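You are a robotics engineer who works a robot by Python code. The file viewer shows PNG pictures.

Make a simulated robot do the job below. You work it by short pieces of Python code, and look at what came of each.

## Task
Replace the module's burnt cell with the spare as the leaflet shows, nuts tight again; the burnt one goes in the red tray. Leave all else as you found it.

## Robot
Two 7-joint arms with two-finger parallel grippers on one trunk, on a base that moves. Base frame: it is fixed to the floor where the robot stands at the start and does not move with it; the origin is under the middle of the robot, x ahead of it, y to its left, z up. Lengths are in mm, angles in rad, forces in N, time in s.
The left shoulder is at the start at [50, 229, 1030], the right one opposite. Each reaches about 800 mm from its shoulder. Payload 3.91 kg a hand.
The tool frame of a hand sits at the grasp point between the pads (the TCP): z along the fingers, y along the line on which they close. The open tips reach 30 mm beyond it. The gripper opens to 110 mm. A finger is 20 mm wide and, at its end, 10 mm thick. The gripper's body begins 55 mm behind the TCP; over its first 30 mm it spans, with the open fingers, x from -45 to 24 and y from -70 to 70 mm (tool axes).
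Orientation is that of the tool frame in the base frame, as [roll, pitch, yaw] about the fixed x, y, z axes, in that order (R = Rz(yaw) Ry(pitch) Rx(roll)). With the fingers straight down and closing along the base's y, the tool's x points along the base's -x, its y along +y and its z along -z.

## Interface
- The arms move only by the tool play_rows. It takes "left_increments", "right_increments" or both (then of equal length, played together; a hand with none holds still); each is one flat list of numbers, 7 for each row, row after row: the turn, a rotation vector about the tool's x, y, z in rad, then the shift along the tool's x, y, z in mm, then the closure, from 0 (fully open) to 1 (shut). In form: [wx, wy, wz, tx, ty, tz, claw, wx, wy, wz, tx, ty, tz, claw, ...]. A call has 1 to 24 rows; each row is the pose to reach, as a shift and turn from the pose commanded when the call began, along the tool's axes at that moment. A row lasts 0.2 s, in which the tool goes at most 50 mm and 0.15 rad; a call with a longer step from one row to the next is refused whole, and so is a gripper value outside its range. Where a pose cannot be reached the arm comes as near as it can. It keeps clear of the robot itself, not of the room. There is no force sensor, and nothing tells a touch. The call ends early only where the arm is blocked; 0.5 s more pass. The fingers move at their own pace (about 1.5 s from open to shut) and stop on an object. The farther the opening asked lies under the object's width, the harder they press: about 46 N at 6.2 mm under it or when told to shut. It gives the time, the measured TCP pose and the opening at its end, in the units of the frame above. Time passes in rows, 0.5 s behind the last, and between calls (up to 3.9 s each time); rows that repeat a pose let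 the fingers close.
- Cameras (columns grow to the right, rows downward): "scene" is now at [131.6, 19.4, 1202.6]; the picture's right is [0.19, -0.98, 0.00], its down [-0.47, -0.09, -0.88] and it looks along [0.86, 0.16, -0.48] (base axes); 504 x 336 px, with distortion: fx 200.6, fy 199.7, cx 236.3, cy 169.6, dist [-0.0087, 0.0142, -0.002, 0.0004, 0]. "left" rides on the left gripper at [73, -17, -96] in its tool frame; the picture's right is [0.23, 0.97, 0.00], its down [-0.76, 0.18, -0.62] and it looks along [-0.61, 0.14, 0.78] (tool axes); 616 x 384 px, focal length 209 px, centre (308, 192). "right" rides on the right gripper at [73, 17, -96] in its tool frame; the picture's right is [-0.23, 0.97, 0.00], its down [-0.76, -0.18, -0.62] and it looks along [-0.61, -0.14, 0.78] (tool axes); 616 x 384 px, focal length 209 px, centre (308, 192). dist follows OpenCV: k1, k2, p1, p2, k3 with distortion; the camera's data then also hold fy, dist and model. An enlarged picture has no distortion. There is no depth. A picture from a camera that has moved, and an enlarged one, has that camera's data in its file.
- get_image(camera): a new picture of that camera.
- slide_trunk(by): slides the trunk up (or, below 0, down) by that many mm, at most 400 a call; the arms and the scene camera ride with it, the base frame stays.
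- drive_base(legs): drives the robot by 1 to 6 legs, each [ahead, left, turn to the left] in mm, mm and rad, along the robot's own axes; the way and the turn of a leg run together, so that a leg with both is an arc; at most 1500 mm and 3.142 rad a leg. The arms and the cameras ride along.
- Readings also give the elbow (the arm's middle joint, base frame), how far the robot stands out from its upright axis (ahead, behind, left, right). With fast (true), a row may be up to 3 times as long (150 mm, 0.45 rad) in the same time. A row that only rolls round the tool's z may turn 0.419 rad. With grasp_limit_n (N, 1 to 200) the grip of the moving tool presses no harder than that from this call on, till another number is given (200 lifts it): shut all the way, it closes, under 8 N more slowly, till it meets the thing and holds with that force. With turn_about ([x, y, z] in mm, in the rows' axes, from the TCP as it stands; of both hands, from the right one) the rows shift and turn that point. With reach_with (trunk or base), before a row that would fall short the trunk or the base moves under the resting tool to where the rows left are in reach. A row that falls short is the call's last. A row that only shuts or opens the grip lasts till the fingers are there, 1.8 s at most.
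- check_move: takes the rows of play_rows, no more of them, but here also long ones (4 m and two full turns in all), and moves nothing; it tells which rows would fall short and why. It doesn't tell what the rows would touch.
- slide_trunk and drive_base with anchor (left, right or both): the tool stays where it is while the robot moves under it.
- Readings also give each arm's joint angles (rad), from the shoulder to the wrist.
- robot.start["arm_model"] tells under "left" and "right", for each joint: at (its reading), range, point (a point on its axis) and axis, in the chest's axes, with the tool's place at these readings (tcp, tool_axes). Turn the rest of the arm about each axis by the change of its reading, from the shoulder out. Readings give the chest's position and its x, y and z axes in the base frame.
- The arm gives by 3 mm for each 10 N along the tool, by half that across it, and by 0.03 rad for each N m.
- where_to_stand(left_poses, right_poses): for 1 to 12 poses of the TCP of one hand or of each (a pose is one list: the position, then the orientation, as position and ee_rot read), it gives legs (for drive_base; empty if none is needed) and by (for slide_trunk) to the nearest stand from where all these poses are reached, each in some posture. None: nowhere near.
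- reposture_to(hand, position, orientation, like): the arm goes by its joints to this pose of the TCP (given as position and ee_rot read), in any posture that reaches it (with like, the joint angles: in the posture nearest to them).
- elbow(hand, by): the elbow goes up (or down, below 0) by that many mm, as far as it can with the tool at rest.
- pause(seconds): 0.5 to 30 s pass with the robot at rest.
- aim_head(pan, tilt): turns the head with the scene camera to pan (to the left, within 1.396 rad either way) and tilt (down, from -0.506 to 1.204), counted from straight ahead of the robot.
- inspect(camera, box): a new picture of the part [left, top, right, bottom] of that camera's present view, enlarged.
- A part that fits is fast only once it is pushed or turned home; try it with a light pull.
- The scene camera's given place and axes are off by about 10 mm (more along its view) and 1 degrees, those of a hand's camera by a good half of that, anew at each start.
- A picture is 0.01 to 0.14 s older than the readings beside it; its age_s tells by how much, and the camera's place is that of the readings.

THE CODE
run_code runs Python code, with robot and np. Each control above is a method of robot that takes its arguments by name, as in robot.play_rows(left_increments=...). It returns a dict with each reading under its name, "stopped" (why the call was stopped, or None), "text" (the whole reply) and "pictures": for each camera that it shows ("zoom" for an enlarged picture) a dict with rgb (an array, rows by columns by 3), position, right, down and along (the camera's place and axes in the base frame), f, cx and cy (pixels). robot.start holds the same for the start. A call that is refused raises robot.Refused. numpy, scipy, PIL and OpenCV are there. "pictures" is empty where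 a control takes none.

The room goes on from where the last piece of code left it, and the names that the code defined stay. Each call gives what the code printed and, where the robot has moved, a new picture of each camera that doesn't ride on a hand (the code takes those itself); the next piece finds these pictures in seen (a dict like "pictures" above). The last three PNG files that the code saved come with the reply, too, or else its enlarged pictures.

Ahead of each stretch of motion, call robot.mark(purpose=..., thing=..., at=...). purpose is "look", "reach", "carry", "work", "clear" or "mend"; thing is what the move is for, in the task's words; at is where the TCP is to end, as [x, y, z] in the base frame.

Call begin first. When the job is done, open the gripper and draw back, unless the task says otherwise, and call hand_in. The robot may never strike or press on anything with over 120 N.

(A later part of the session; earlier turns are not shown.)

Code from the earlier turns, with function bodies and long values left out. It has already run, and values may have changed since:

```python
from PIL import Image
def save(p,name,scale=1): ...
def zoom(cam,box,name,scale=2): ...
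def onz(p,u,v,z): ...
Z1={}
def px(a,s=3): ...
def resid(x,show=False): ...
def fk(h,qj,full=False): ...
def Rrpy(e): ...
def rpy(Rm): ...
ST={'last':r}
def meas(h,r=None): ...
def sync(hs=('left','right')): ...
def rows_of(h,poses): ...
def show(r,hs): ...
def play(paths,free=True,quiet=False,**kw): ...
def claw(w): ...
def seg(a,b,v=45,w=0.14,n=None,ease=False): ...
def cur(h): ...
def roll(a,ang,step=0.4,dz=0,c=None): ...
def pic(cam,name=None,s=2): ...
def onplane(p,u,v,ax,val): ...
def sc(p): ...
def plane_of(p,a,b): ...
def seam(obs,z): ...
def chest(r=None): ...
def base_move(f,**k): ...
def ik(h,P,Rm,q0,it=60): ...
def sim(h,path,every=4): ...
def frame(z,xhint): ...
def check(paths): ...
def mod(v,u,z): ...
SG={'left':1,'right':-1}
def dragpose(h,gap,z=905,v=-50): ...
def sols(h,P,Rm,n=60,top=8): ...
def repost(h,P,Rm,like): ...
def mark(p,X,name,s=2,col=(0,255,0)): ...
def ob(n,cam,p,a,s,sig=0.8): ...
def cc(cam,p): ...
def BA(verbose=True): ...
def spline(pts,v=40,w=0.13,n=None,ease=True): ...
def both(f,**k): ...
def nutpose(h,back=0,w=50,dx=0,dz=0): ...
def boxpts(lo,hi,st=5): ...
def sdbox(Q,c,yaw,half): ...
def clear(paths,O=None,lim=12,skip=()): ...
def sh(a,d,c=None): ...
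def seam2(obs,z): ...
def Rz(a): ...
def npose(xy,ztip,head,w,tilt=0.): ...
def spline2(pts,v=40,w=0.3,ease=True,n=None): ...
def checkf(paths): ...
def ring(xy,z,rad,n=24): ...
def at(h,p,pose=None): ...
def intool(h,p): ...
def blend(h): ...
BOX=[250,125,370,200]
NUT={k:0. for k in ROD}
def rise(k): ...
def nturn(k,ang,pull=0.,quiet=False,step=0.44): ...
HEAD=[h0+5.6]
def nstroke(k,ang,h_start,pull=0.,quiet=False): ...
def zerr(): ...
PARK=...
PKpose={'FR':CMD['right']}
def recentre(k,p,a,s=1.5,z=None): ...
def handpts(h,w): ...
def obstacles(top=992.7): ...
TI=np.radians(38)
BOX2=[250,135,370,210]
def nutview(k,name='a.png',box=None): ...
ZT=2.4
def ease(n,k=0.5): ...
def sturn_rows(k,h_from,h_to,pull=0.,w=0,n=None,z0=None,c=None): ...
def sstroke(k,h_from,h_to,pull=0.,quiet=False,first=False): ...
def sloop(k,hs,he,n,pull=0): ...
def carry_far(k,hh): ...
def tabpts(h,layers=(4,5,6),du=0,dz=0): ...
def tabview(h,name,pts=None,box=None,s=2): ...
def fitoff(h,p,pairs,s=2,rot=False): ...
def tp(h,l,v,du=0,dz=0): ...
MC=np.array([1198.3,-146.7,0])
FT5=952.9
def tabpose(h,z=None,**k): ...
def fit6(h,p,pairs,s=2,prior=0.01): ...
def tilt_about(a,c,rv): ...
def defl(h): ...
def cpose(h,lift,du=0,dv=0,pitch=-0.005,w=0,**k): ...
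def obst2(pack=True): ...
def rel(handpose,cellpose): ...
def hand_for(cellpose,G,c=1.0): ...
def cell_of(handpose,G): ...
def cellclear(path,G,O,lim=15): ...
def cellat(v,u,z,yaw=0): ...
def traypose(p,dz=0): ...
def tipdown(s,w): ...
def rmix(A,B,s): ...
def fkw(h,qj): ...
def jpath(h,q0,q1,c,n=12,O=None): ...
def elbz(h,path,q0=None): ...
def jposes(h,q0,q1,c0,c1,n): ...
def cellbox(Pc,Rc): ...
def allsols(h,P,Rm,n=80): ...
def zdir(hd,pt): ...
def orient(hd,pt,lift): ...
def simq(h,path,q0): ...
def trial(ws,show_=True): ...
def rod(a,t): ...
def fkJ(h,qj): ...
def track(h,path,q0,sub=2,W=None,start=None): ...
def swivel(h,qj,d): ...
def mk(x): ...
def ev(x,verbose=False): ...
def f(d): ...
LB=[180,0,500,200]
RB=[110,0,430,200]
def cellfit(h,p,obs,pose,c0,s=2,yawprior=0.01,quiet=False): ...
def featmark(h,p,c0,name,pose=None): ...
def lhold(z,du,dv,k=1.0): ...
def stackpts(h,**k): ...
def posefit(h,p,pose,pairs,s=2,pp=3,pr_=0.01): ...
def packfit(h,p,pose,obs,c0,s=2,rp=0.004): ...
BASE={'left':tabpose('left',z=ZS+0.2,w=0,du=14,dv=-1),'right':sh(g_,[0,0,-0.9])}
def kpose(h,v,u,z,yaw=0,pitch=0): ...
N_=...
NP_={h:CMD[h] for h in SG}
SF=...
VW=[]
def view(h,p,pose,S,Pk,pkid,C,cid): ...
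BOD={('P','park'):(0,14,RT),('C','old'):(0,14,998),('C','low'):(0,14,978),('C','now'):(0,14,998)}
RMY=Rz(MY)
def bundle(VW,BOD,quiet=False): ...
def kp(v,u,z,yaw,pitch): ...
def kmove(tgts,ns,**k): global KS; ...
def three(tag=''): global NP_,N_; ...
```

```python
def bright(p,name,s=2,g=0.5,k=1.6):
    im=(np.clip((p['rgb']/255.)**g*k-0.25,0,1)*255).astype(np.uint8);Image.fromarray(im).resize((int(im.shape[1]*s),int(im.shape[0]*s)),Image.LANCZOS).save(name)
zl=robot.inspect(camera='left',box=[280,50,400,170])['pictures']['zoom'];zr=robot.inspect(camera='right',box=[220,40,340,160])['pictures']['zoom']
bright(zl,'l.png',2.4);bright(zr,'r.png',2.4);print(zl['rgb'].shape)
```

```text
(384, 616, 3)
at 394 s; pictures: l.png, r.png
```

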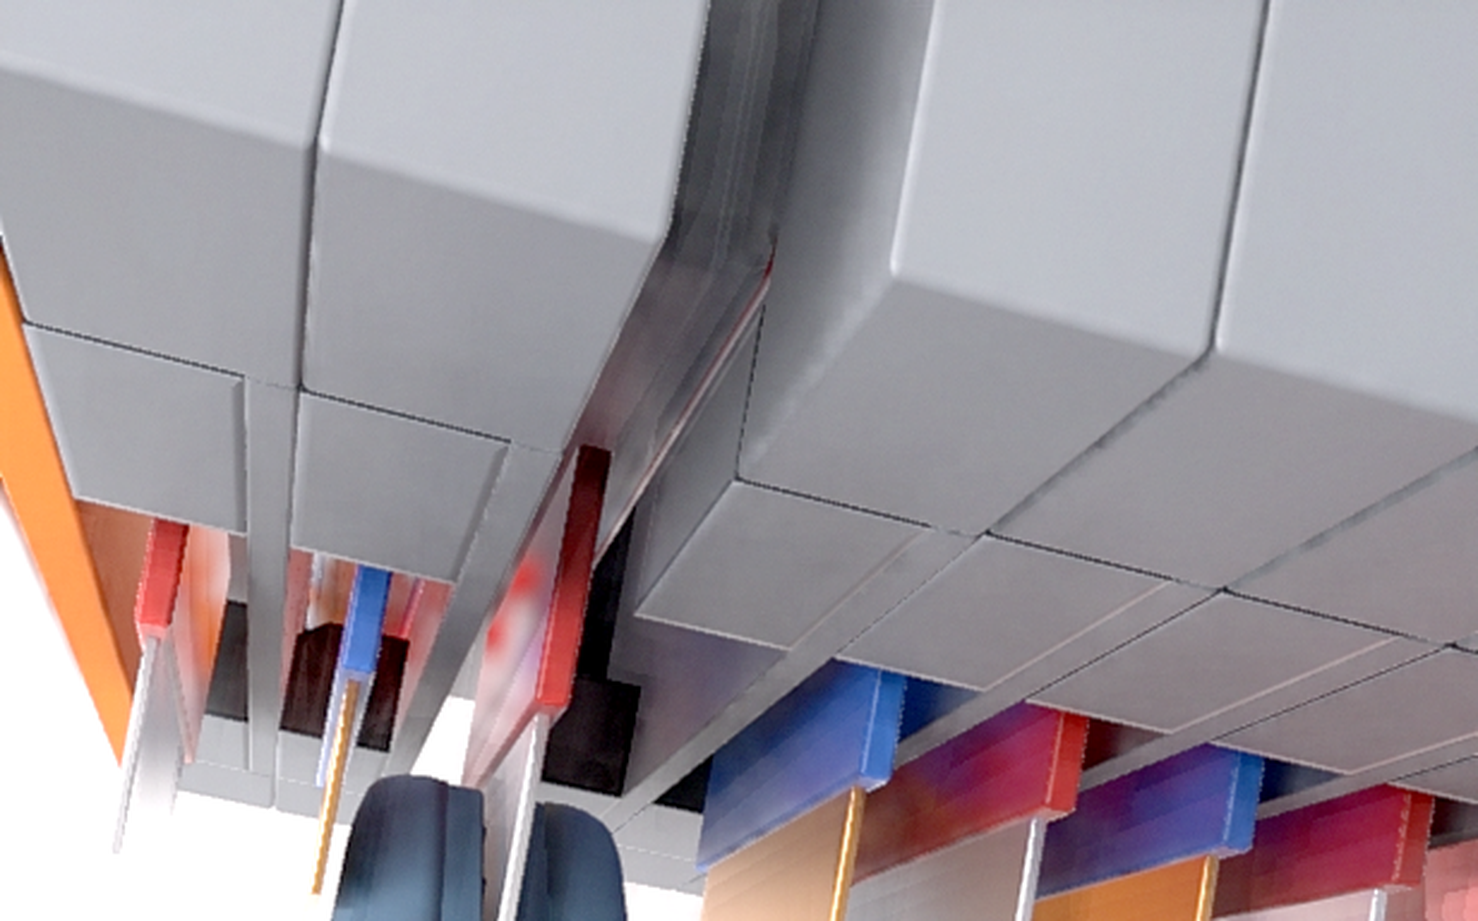

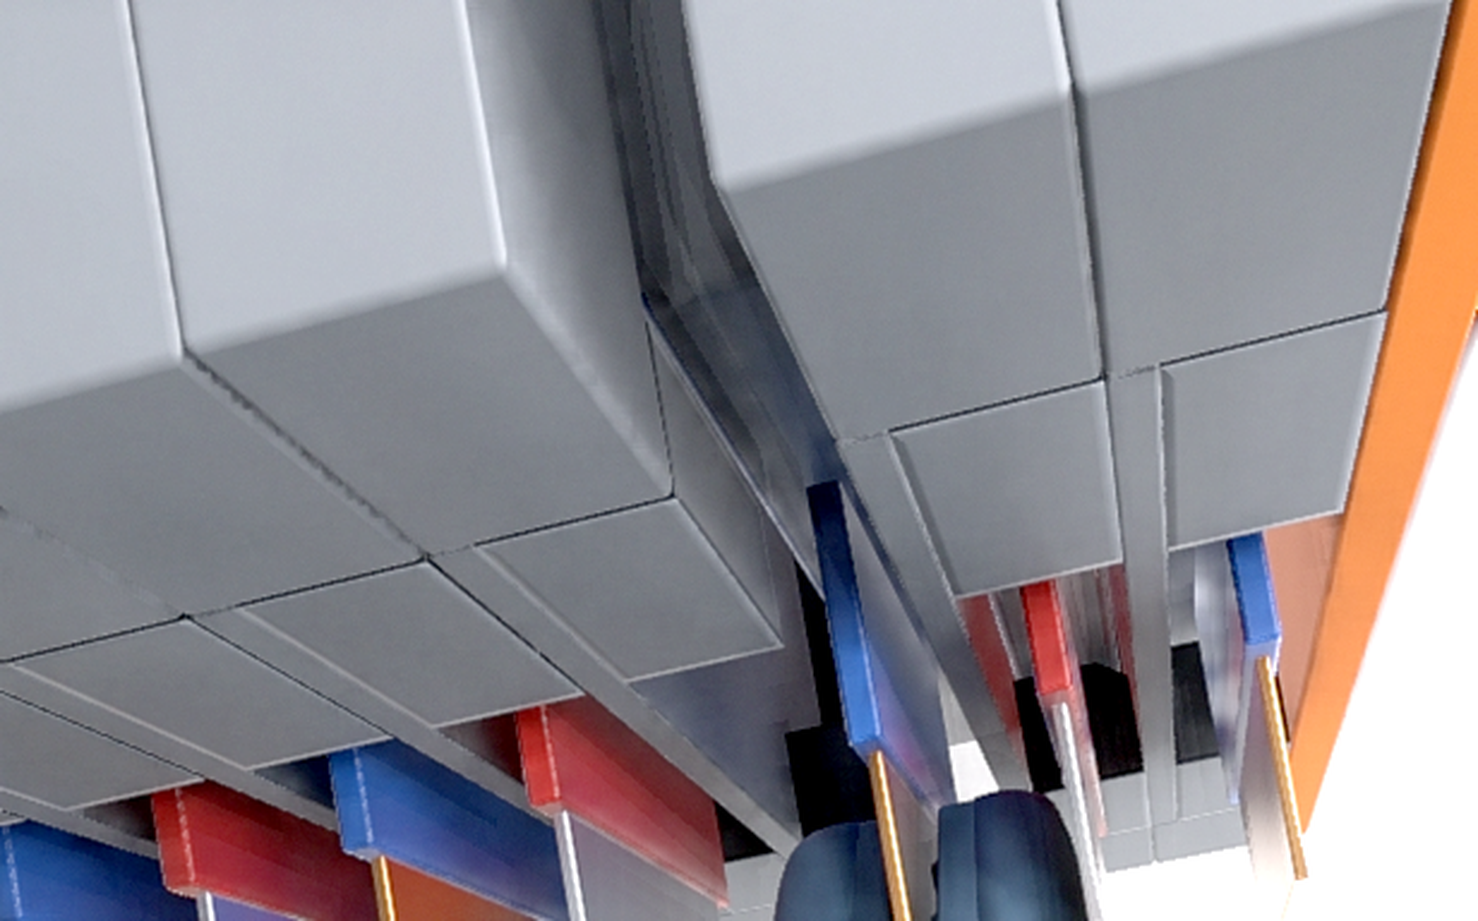

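```python
def camfit(w,extra=None):
    h=w['h'];pairs=[(mod(SF[k][0]+(np.sign(SF[k][0])*-0.4 if abs(SF[k][0])>50 else (1.8 if k[0]=='t' else 0)),SG[h]*SF[k][1],SF[k][2]),b) for k,b in w['S'].items()]
    return at(h,w['p'],posefit(h,w['p'],w['pose'],pairs))
def tomod(X): return ((X-MC)@RMY).round(2).tolist()
cL=camfit(VW[-2]);cR=camfit(VW[-1])
for nm,a_ in [('f5',(905,406)),('f5far',(561,638)),('wall out',(783,485)),('blk out',(703,541)),('recess corner',(790,405)),('blk in',(708,474)),('farblk in',(607,558)),('farblk out',(573,606)),('back wall',(702,10))]: print('L',nm,tomod(onz(cL,*px(a_,2),FT5)))
for nm,a_ in [('f5',(320,356)),('wall out',(451,446)),('blk out',(539,508)),('recess corner',(441,364)),('blk in',(531,439)),('farblk in',(636,531)),('farblk out',(670,575))]: print('R',nm,tomod(onz(cR,*px(a_,2),FT5)))
# now
PL_=posefit('left',N_['left'],NP_['left'],stackpts('left',f5=(695,329),f4=(854,368),f3=(1007,406),f2=(1151,444),t4n=(660,688),t4f=(590,703),t3n=(750,703),t3f=(659,716),t2n=(836,720),t2f=(726,727),t1n=(921,737),t1f=(790,741)))
PR_=posefit('right',N_['right'],NP_['right'],stackpts('right',f5=(537,287),f4=(377,331),f3=(223,372),f2=(78,411),t4n=(584,664),t3n=(490,683),t3f=(585,699),t2n=(404,701),t1n=(318,718),t1f=(451,725)))
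cellfit('left',N_['left'],dict(root=(543,417),seal=(522,548),tab=(498,654),nb=(637,322)),PL_,np.array([0,0,957.]))
cellfit('right',N_['right'],dict(root=(698,396),seal=(718,528),tab=(738,636),nb=(602,295)),PR_,np.array([0,0,957.]))
```

```text
left hand off [0.41, -2.19, -0.13] rot [ 7.  2. -6.] rms 1.38
right hand off [-0.97, -2.9, -3.92] rot [ -4.   8. -13.] rms 0.79
L f5 [-71.95, 98.07, 952.9]
L f5far [58.36, 100.69, 952.9]
L wall out [-50.56, 98.06, 952.9]
L blk out [-28.16, 98.74, 952.9]
L recess corner [-49.16, 87.99, 952.9]
L blk in [-25.91, 88.16, 952.9]
L farblk in [25.32, 88.29, 952.9]
L farblk out [50.59, 93.96, 952.9]
L back wall [20.77, -27.69, 952.9]
R f5 [-72.03, -97.96, 952.9]
R wall out [-50.67, -98.05, 952.9]
R blk out [-27.24, -98.4, 952.9]
R recess corner [-49.79, -88.12, 952.9]
R blk in [-25.85, -87.84, 952.9]
R farblk in [23.88, -88.37, 952.9]
R farblk out [47.93, -92.63, 952.9]
left hand off [1.99, -2.45, 1.98] rot [11. 18. -3.] rms 0.95
right hand off [0.19, -2.74, -1.37] rot [ -3.  14. -10.] rms 0.89
left cell end off (v,u,z) [1.7, -0.28, -1.02] rot [ 5.  2. 12.] res [0.0, -2.0, -0.7, -0.2, 0.9, 0.8, -0.1, 1.1]
right cell end off (v,u,z) [1.7, -0.42, -1.52] rot [ 11.   9. -15.] res [-0.5, -1.8, 0.4, -0.1, 0.5, 0.4, -0.3, 1.2]
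at 394 s; pictures: none, as the robot has not moved
```

```python
r=kmove([(0.6,-13.0,-23.6,0.005,-0.002),(0.7,-13.0,-28,0.005,-0.002)],[2,3])
three()
```

```text
left t 395.5 pos [1185.1  -12.1  950.6] err [0.7 0.1 0.4] rerr [1. 4. 1.] open 0.2 q [1.28, 0.55, -1.58, 0.99, -2.44, -0.36, -0.86]
right t 395.5 pos [1179.6 -275.7  949.1] err [ 0.9 -1.6 -4.1] rerr [-8.  4. -1.] open 1.9 q [1.42, 0.5, -1.89, 1.02, -1.89, -0.43, -1.2]
at 395 s; pictures: scene, l.png, r.png, s.png
```

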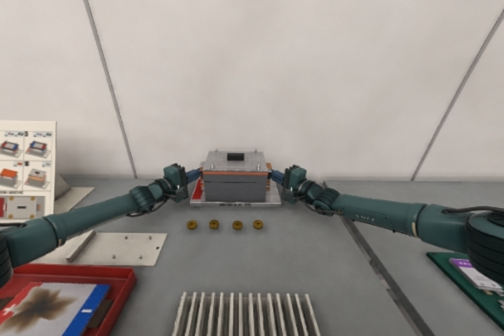

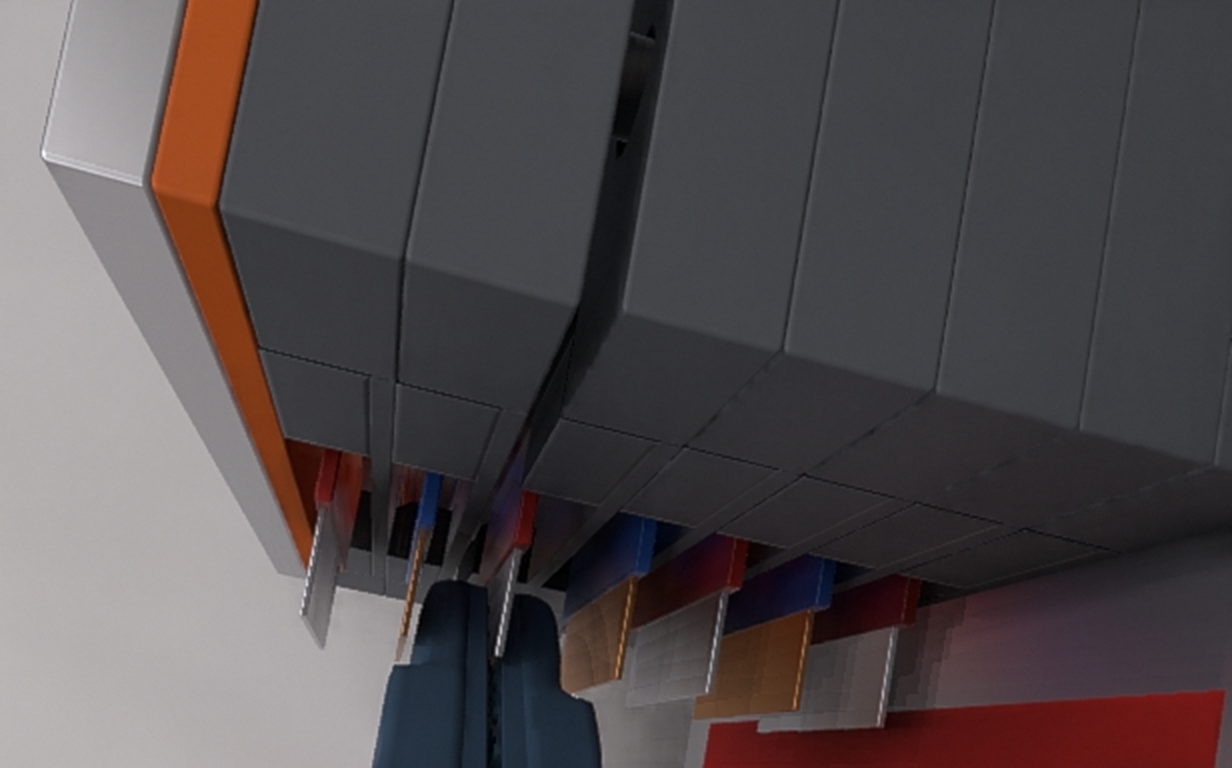

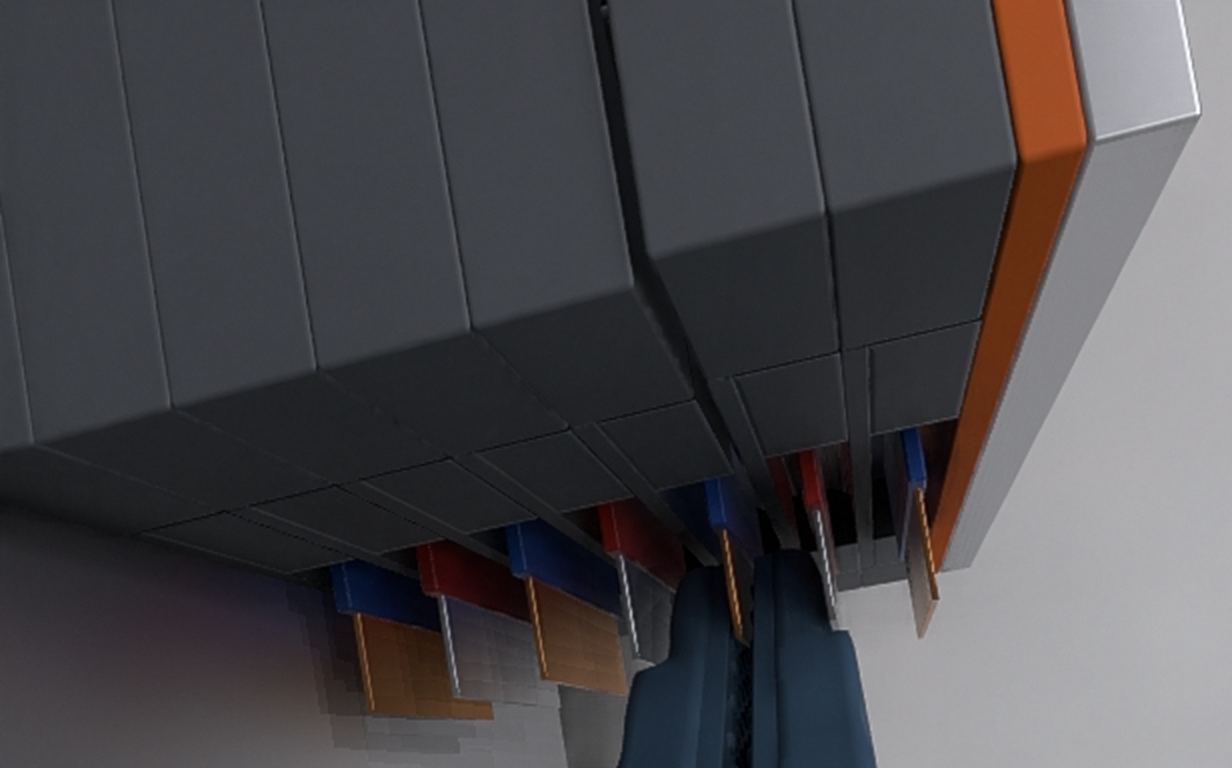

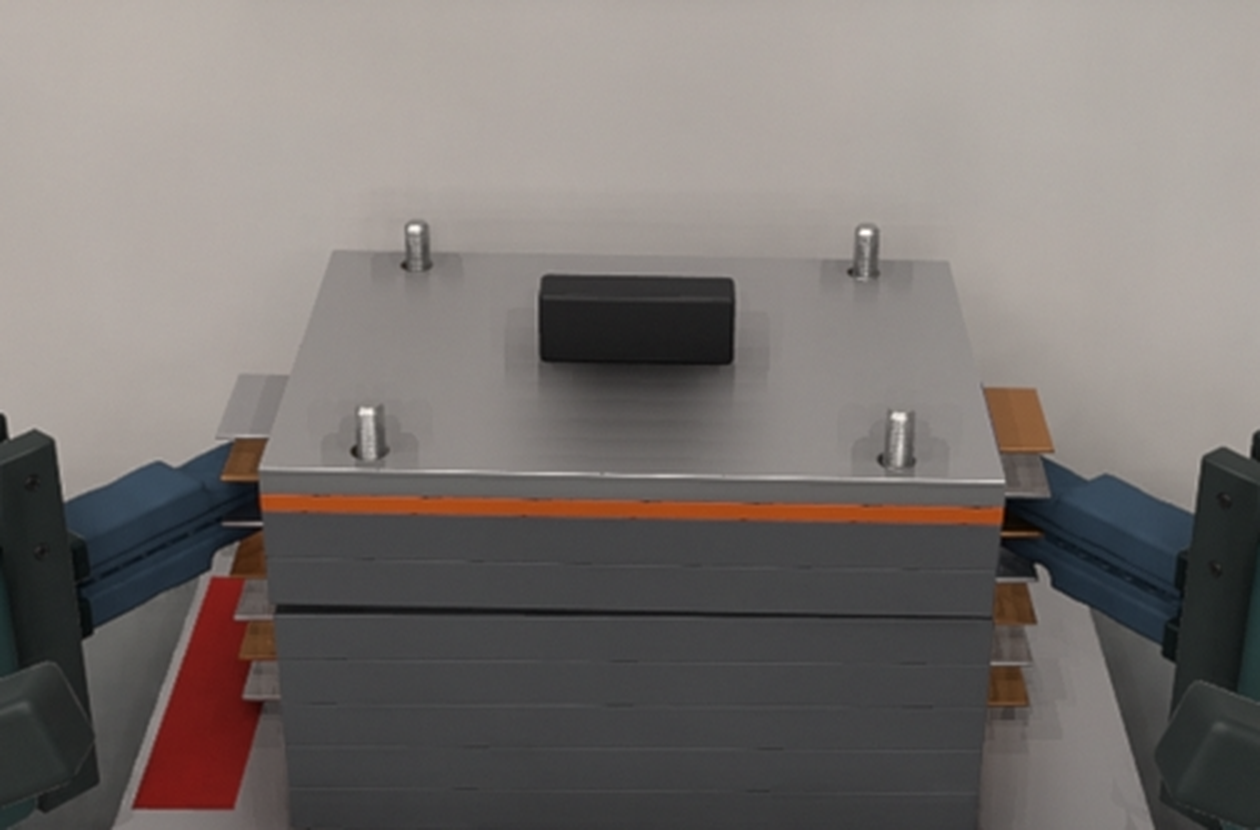

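```python
BASE['left']=sh(BASE['left'],[0,0,-0.4])
r=kmove([(0.5,-13.0,-32.8,0.004,-0.003)],[4])
three()
```

```text
left t 396.4 pos [1184.2  -13.3  946.9] err [-0.1 -1.1  2. ] rerr [-3.  2.  1.] open 0.2 q [1.27, 0.55, -1.58, 0.98, -2.44, -0.38, -0.86]
right t 396.4 pos [1179.7 -275.3  947.2] err [ 1.4 -1.2 -1.1] rerr [-3. -0. -4.] open 1.9 q [1.41, 0.5, -1.88, 1.02, -1.89, -0.44, -1.21]
at 396 s; pictures: scene, l.png, r.png, s.png
```

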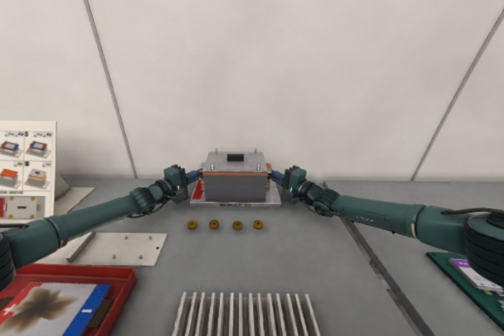

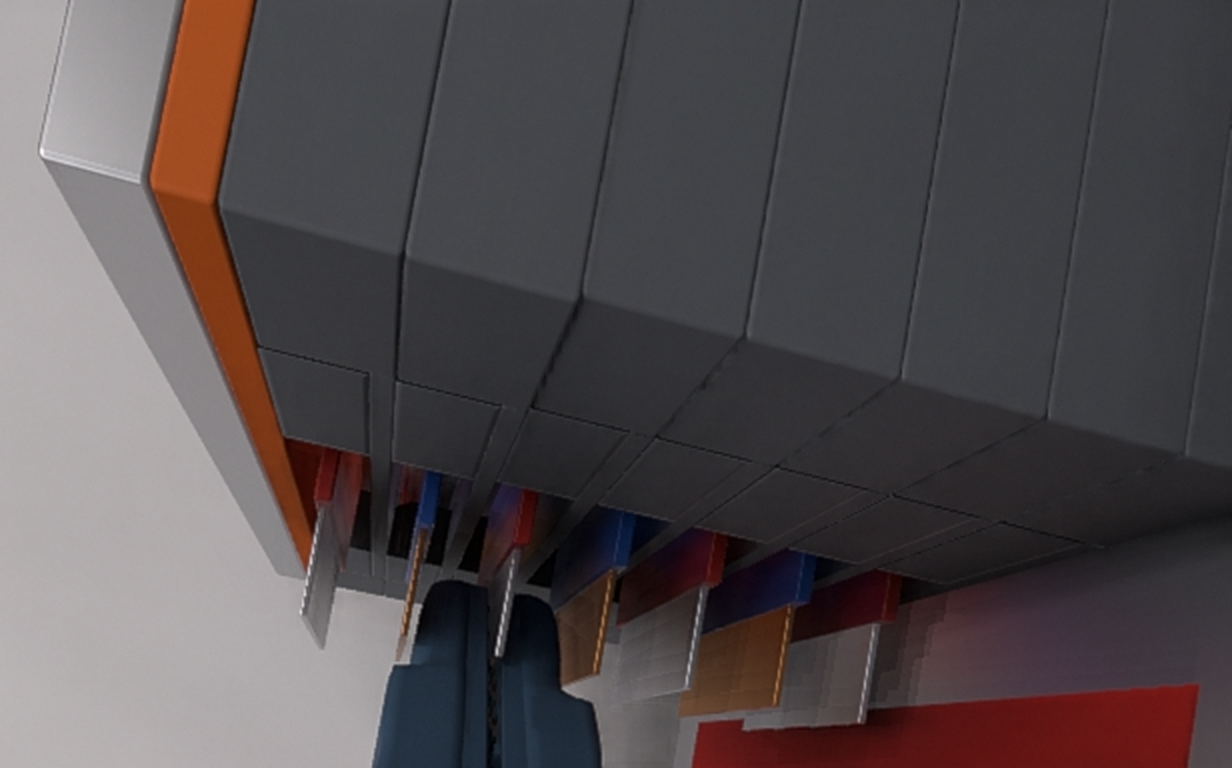

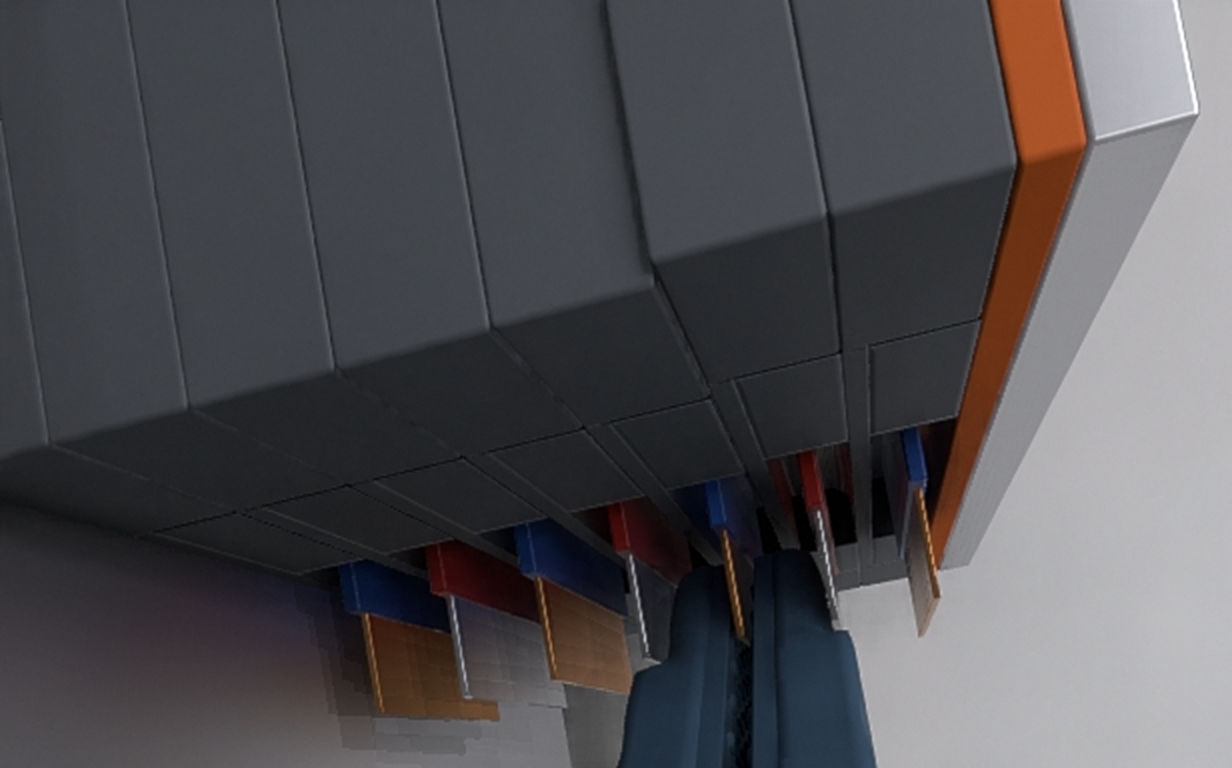

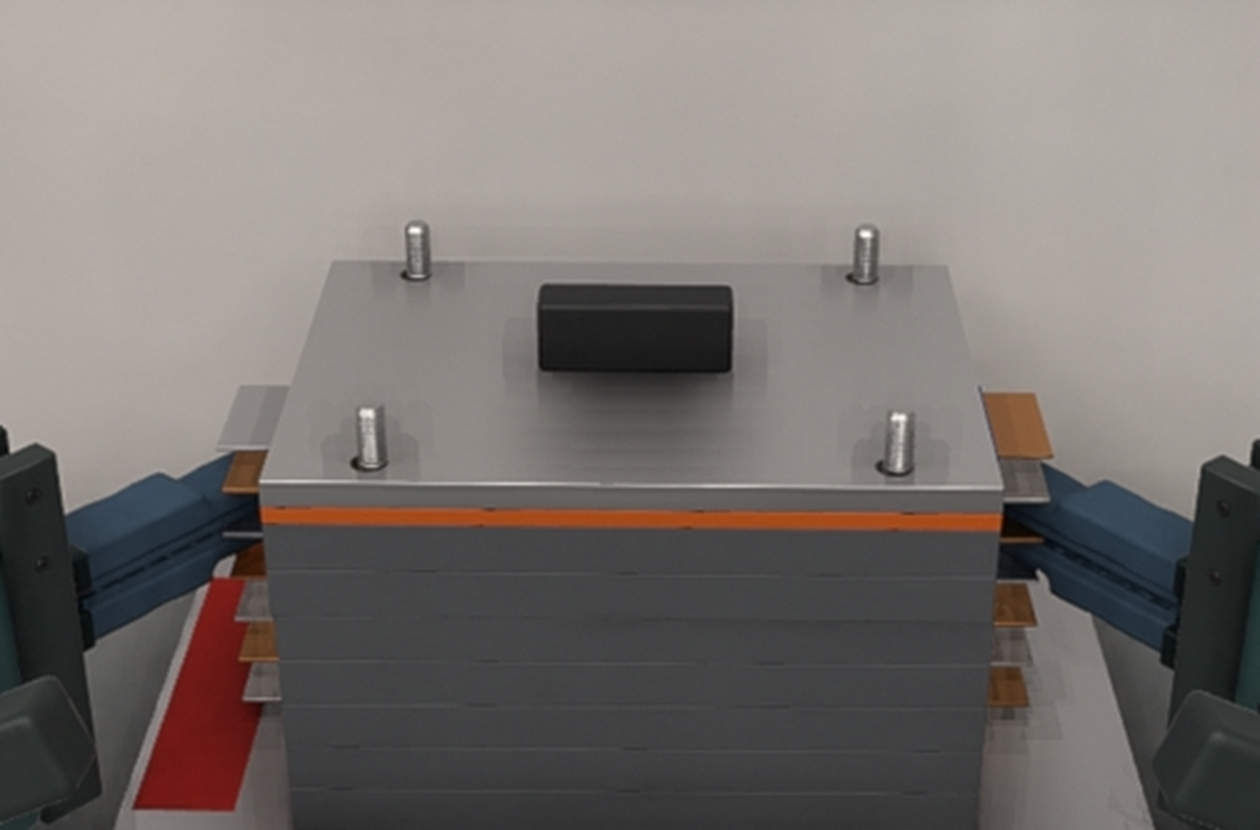

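```python
o_={'left':sh(cur('left'),[0,0,0.4],claw(4.4)),'right':sh(cur('right'),[0,0,-0.6],claw(4.4))}
robot.mark(purpose='clear',thing='spare cell',at=[float(v) for v in o_['left'][0]-40*o_['left'][1][:,2]])
r=play({h:[o_[h],o_[h]]+seg(o_[h],sh(o_[h],-7*o_[h][1][:,2]),n=2) for h in SG},free=False)
three()
```

```text
left t 397.7 pos [1180.1   -8.8  948.4] err [ 1.1 -1.2  3.1] rerr [-2.  0.  0.] open 4.9 q [1.26, 0.57, -1.57, 1.01, -2.44, -0.37, -0.88]
right t 397.7 pos [1171.9 -279.   947. ] err [-1.  -0.5 -0.7] rerr [-2. -2.  3.] open 4.3 q [1.41, 0.52, -1.88, 1.05, -1.89, -0.44, -1.22]
at 398 s; pictures: scene, l.png, r.png, s.png
```

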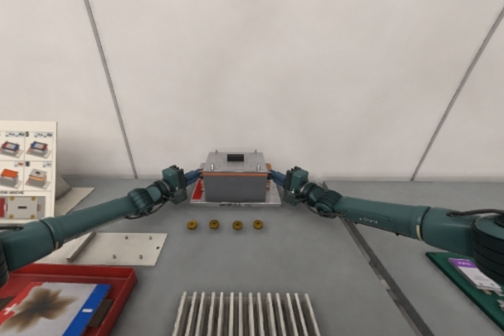

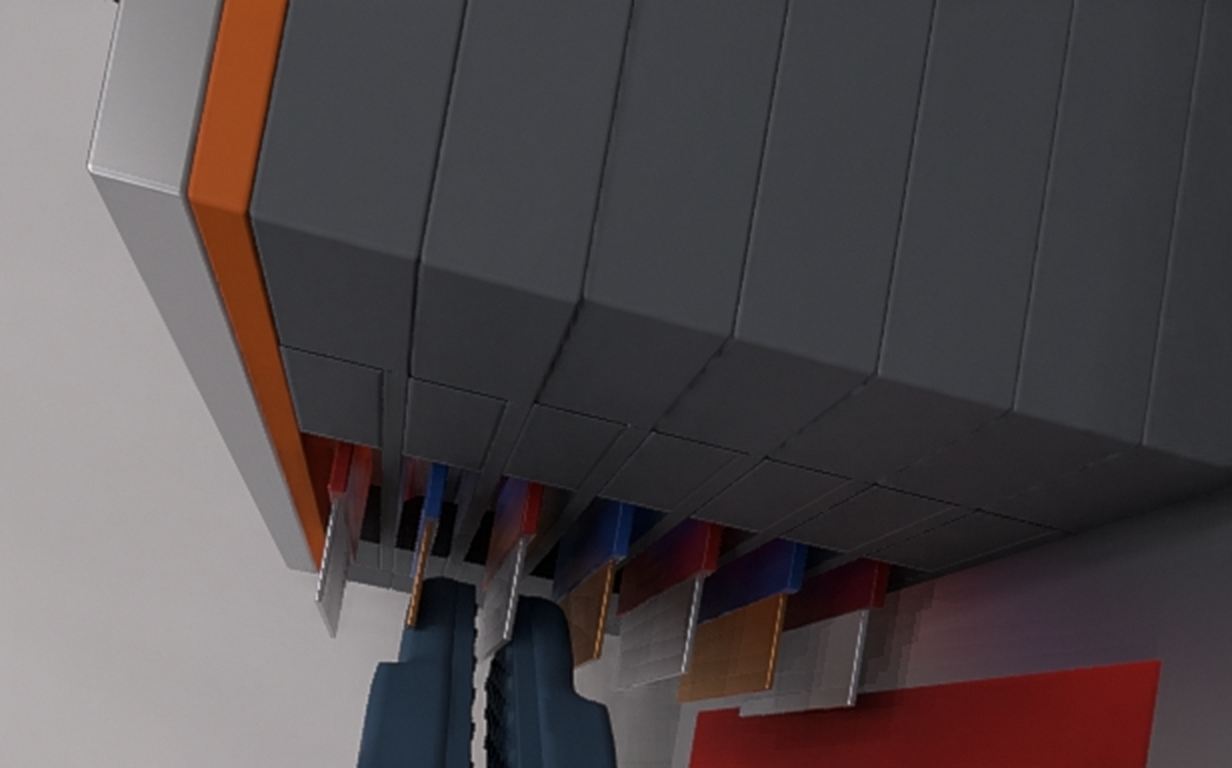

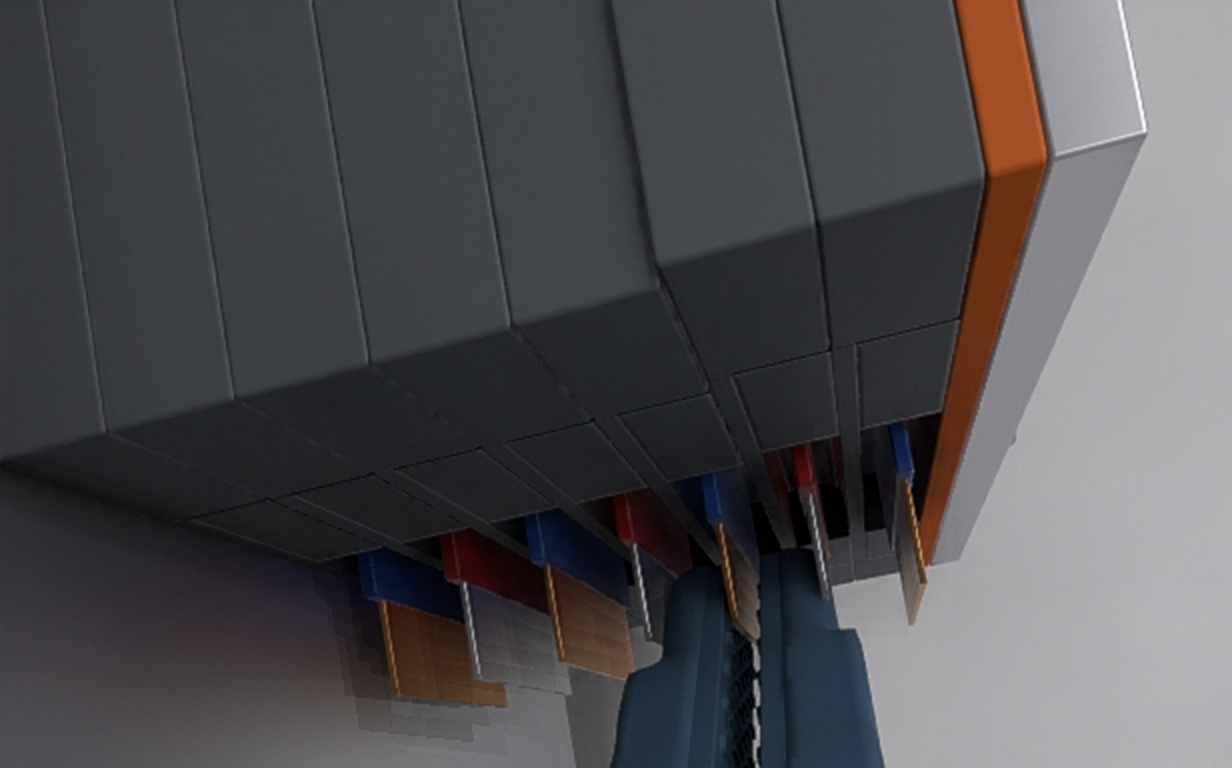

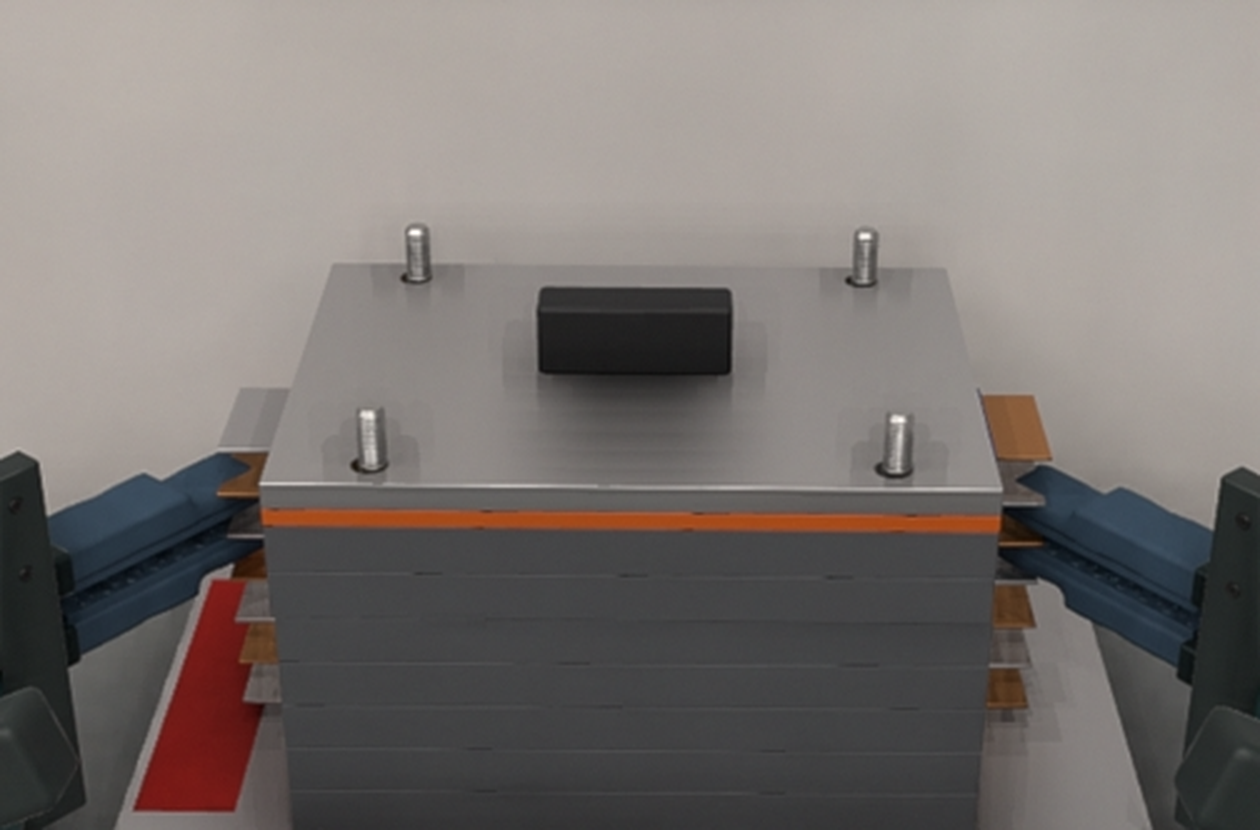

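```python
ps_={}
for h in SG:
    a=sh(cur(h),[0,0,-1.2 if h=='left' else 0.2]);ps_[h]=spline([cur(h),sh(a,-3*a[1][:,2]),sh(a,-18*a[1][:,2]),sh(a,-42*a[1][:,2])],n=5,v=30)
r=play(ps_,free=False)
three()
for nm in ['Z0','Z1','Z3','Z5','Z6','Z7','Z8','Z9','ZF']:
    v_=globals()[nm];print(nm,type(v_),(v_['position'],v_['along'],v_['f']) if isinstance(v_,dict) and 'f' in v_ else (list(v_) if isinstance(v_,dict) else ''))
```

```text
left t 399.8 pos [1148.    18.8  943.3] err [ 0.8 -1.  -0.7] rerr [-4. -3. -1.] open 5.0 q [1.2, 0.71, -1.51, 1.19, -2.42, -0.35, -0.95]
right t 399.8 pos [1140.  -304.5  948. ] err [-0.3  0.5  0.2] rerr [-2. -5.  4.] open 4.2 q [1.39, 0.68, -1.83, 1.25, -1.85, -0.42, -1.34]
Z0 <class 'dict'> ['mod', 'rack', 'board', 'cell']
Z1 <class 'dict'> ['mod', 'leaf', 'board']
Z3 <class 'dict'> ['mod', 'rack', 'board']
Z5 <class 'dict'> ['mod']
Z6 <class 'dict'> ['L', 'R', 'S', 'L2', 'R2', 'Rs']
Z7 <class 'dict'> ['L', 'R']
Z8 <class 'dict'> ['L', 'R']
Z9 <class 'dict'> ['R', 'S']
ZF <class 'dict'> ['L1', 'L2', 'R']
at 400 s; pictures: scene, l.png, r.png, s.png
```

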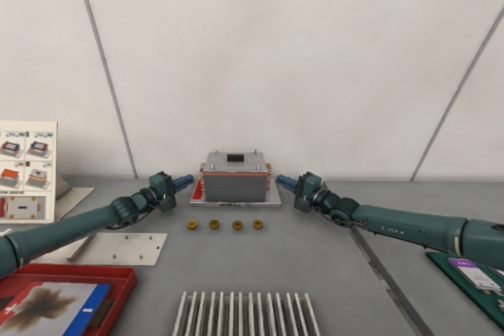

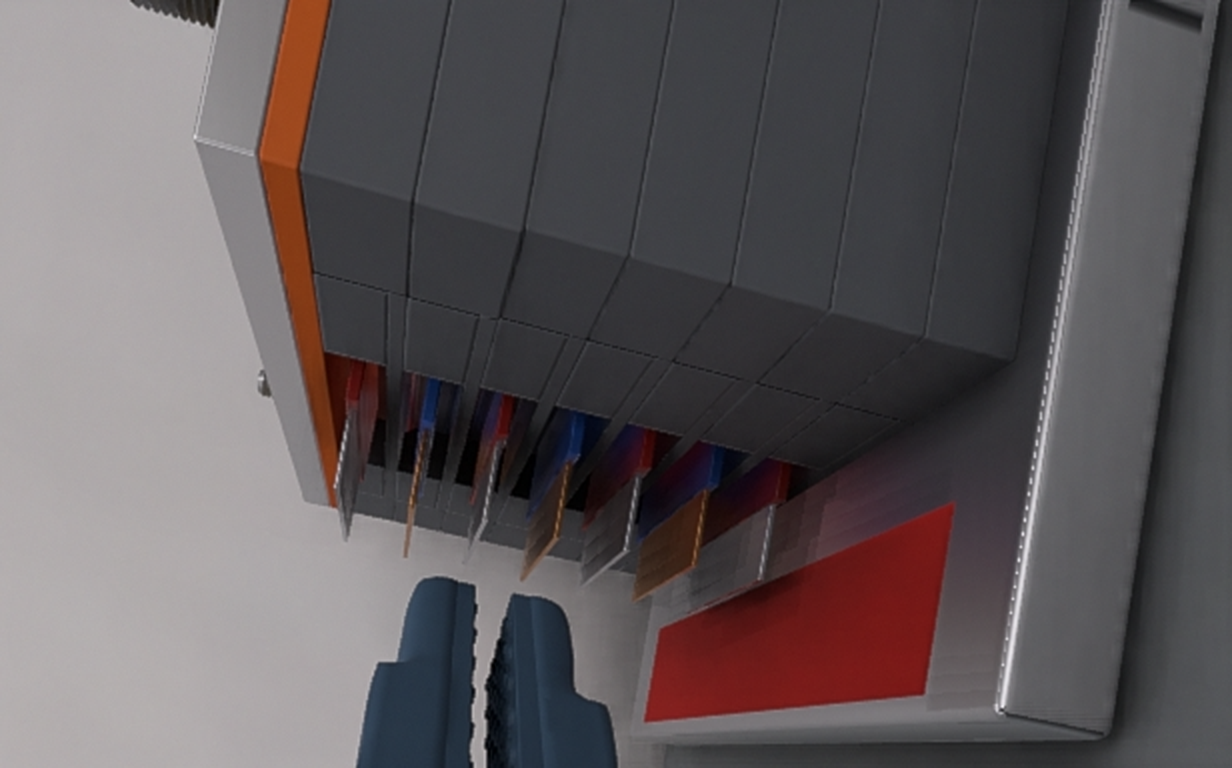

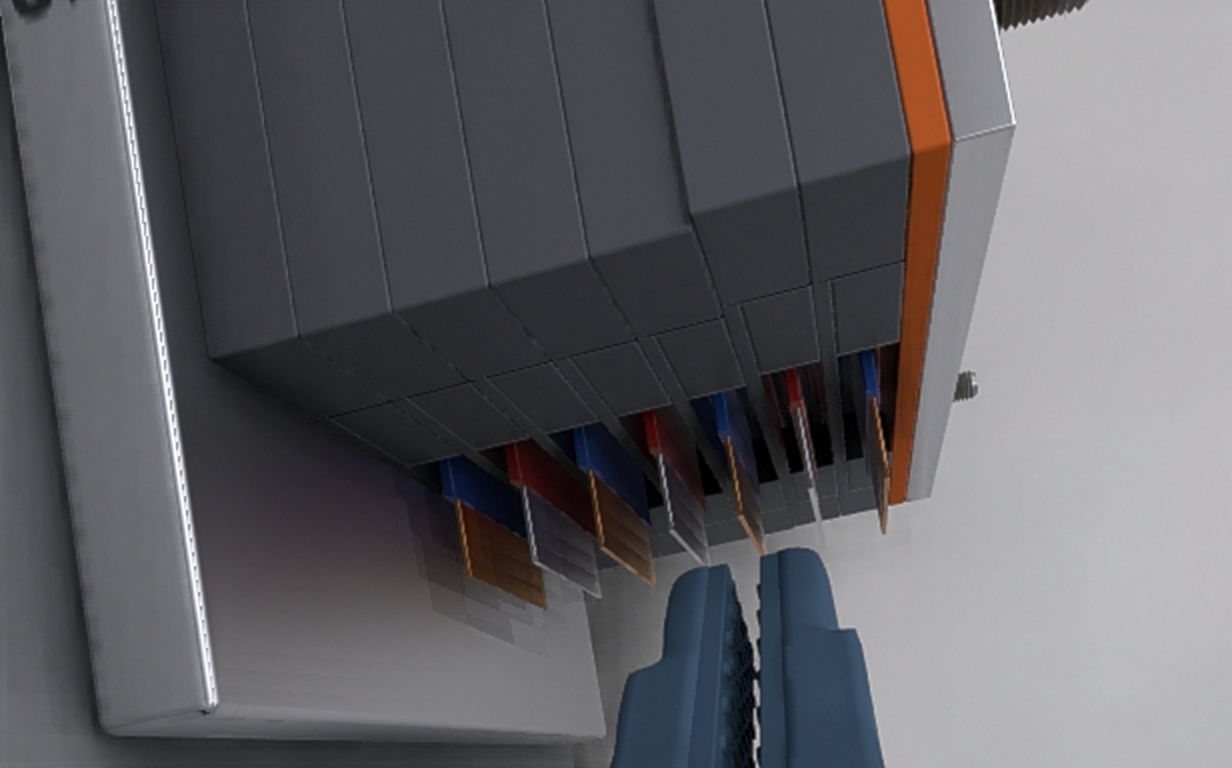

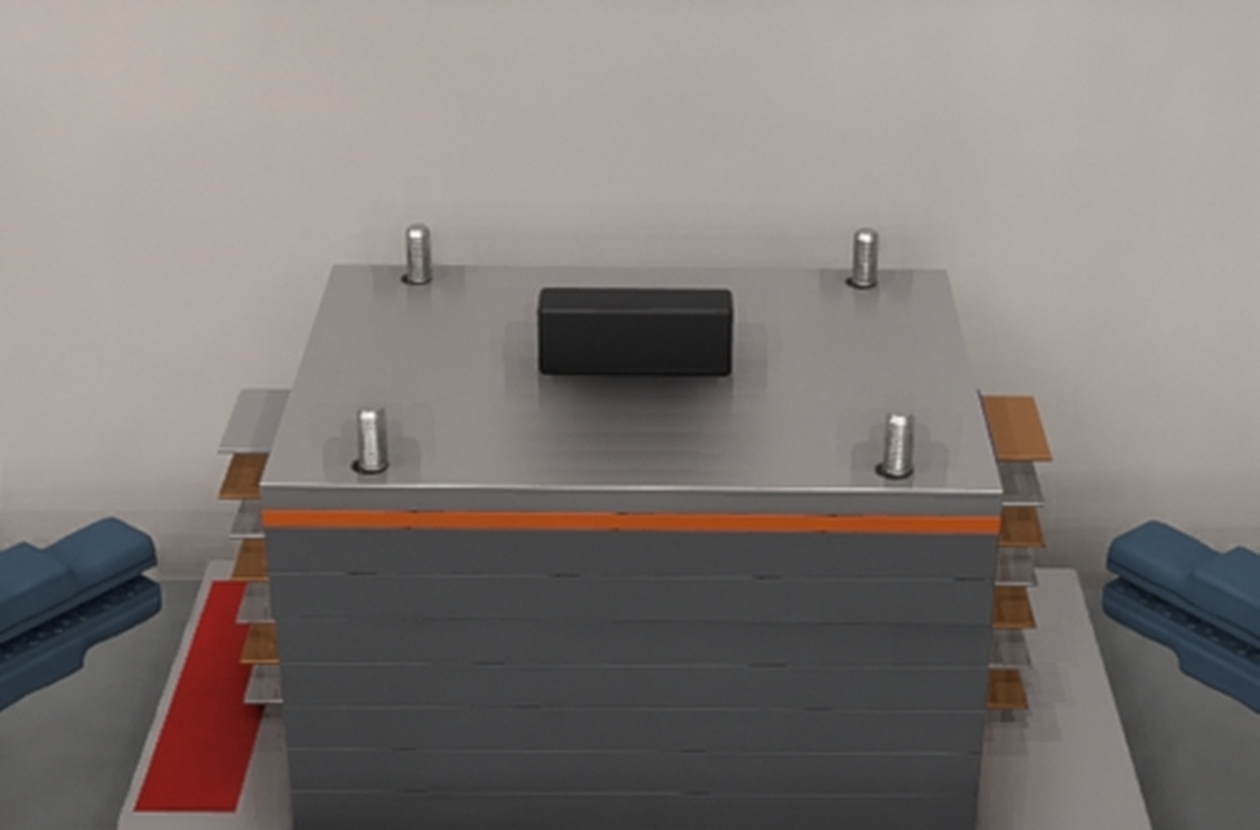

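```python
save(Z1['leaf'],'a.png',3);zoom('scene',[0,115,70,230],'s.png',3)
print(PARK,HEAD,NUT,TI,ZT,BOX,BOX2,{k:v for k,v in PKpose.items()})
```

```text
{'FR': array([1030., -215.,    0.]), 'FL': array([1030.,  -85.,    0.]), 'BR': array([1030., -150.,    0.]), 'BL': array([1030.,  -20.,    0.])} [np.float64(0.8726646259971648)] {'FL': 26.65, 'FR': 28.0, 'BL': np.float64(26.389378290154262), 'BR': np.float64(26.389378290154262)} 0.6632251157578453 2.4 [250, 125, 370, 200] [250, 135, 370, 210] {'FR': (array([1030. , -214.6,  895.8]), array([[ 0.3,  0.9, -0. ],
       [ 0.9, -0.3, -0. ],
       [-0. , -0. , -1. ]])), 'FL': (array([1030.1,  -84.8,  893. ]), array([[ 0.3,  0.9, -0. ],
       [ 0.9, -0.3, -0. ],
       [-0. , -0. , -1. ]])), 'BL': (array([1020.1,  -19.9,  892.4]), array([[ 0.8, -0. ,  0.6],
       [ 0. , -1. , -0. ],
       [ 0.6,  0. , -0.8]])), 'BR': (array([1020. , -150.2,  892. ]), array([[ 0.8,  0. ,  0.6],
       [ 0. , -1. ,  0. ],
       [ 0.6, -0. , -0.8]]))}
at 400 s; pictures: a.png, s.png
```

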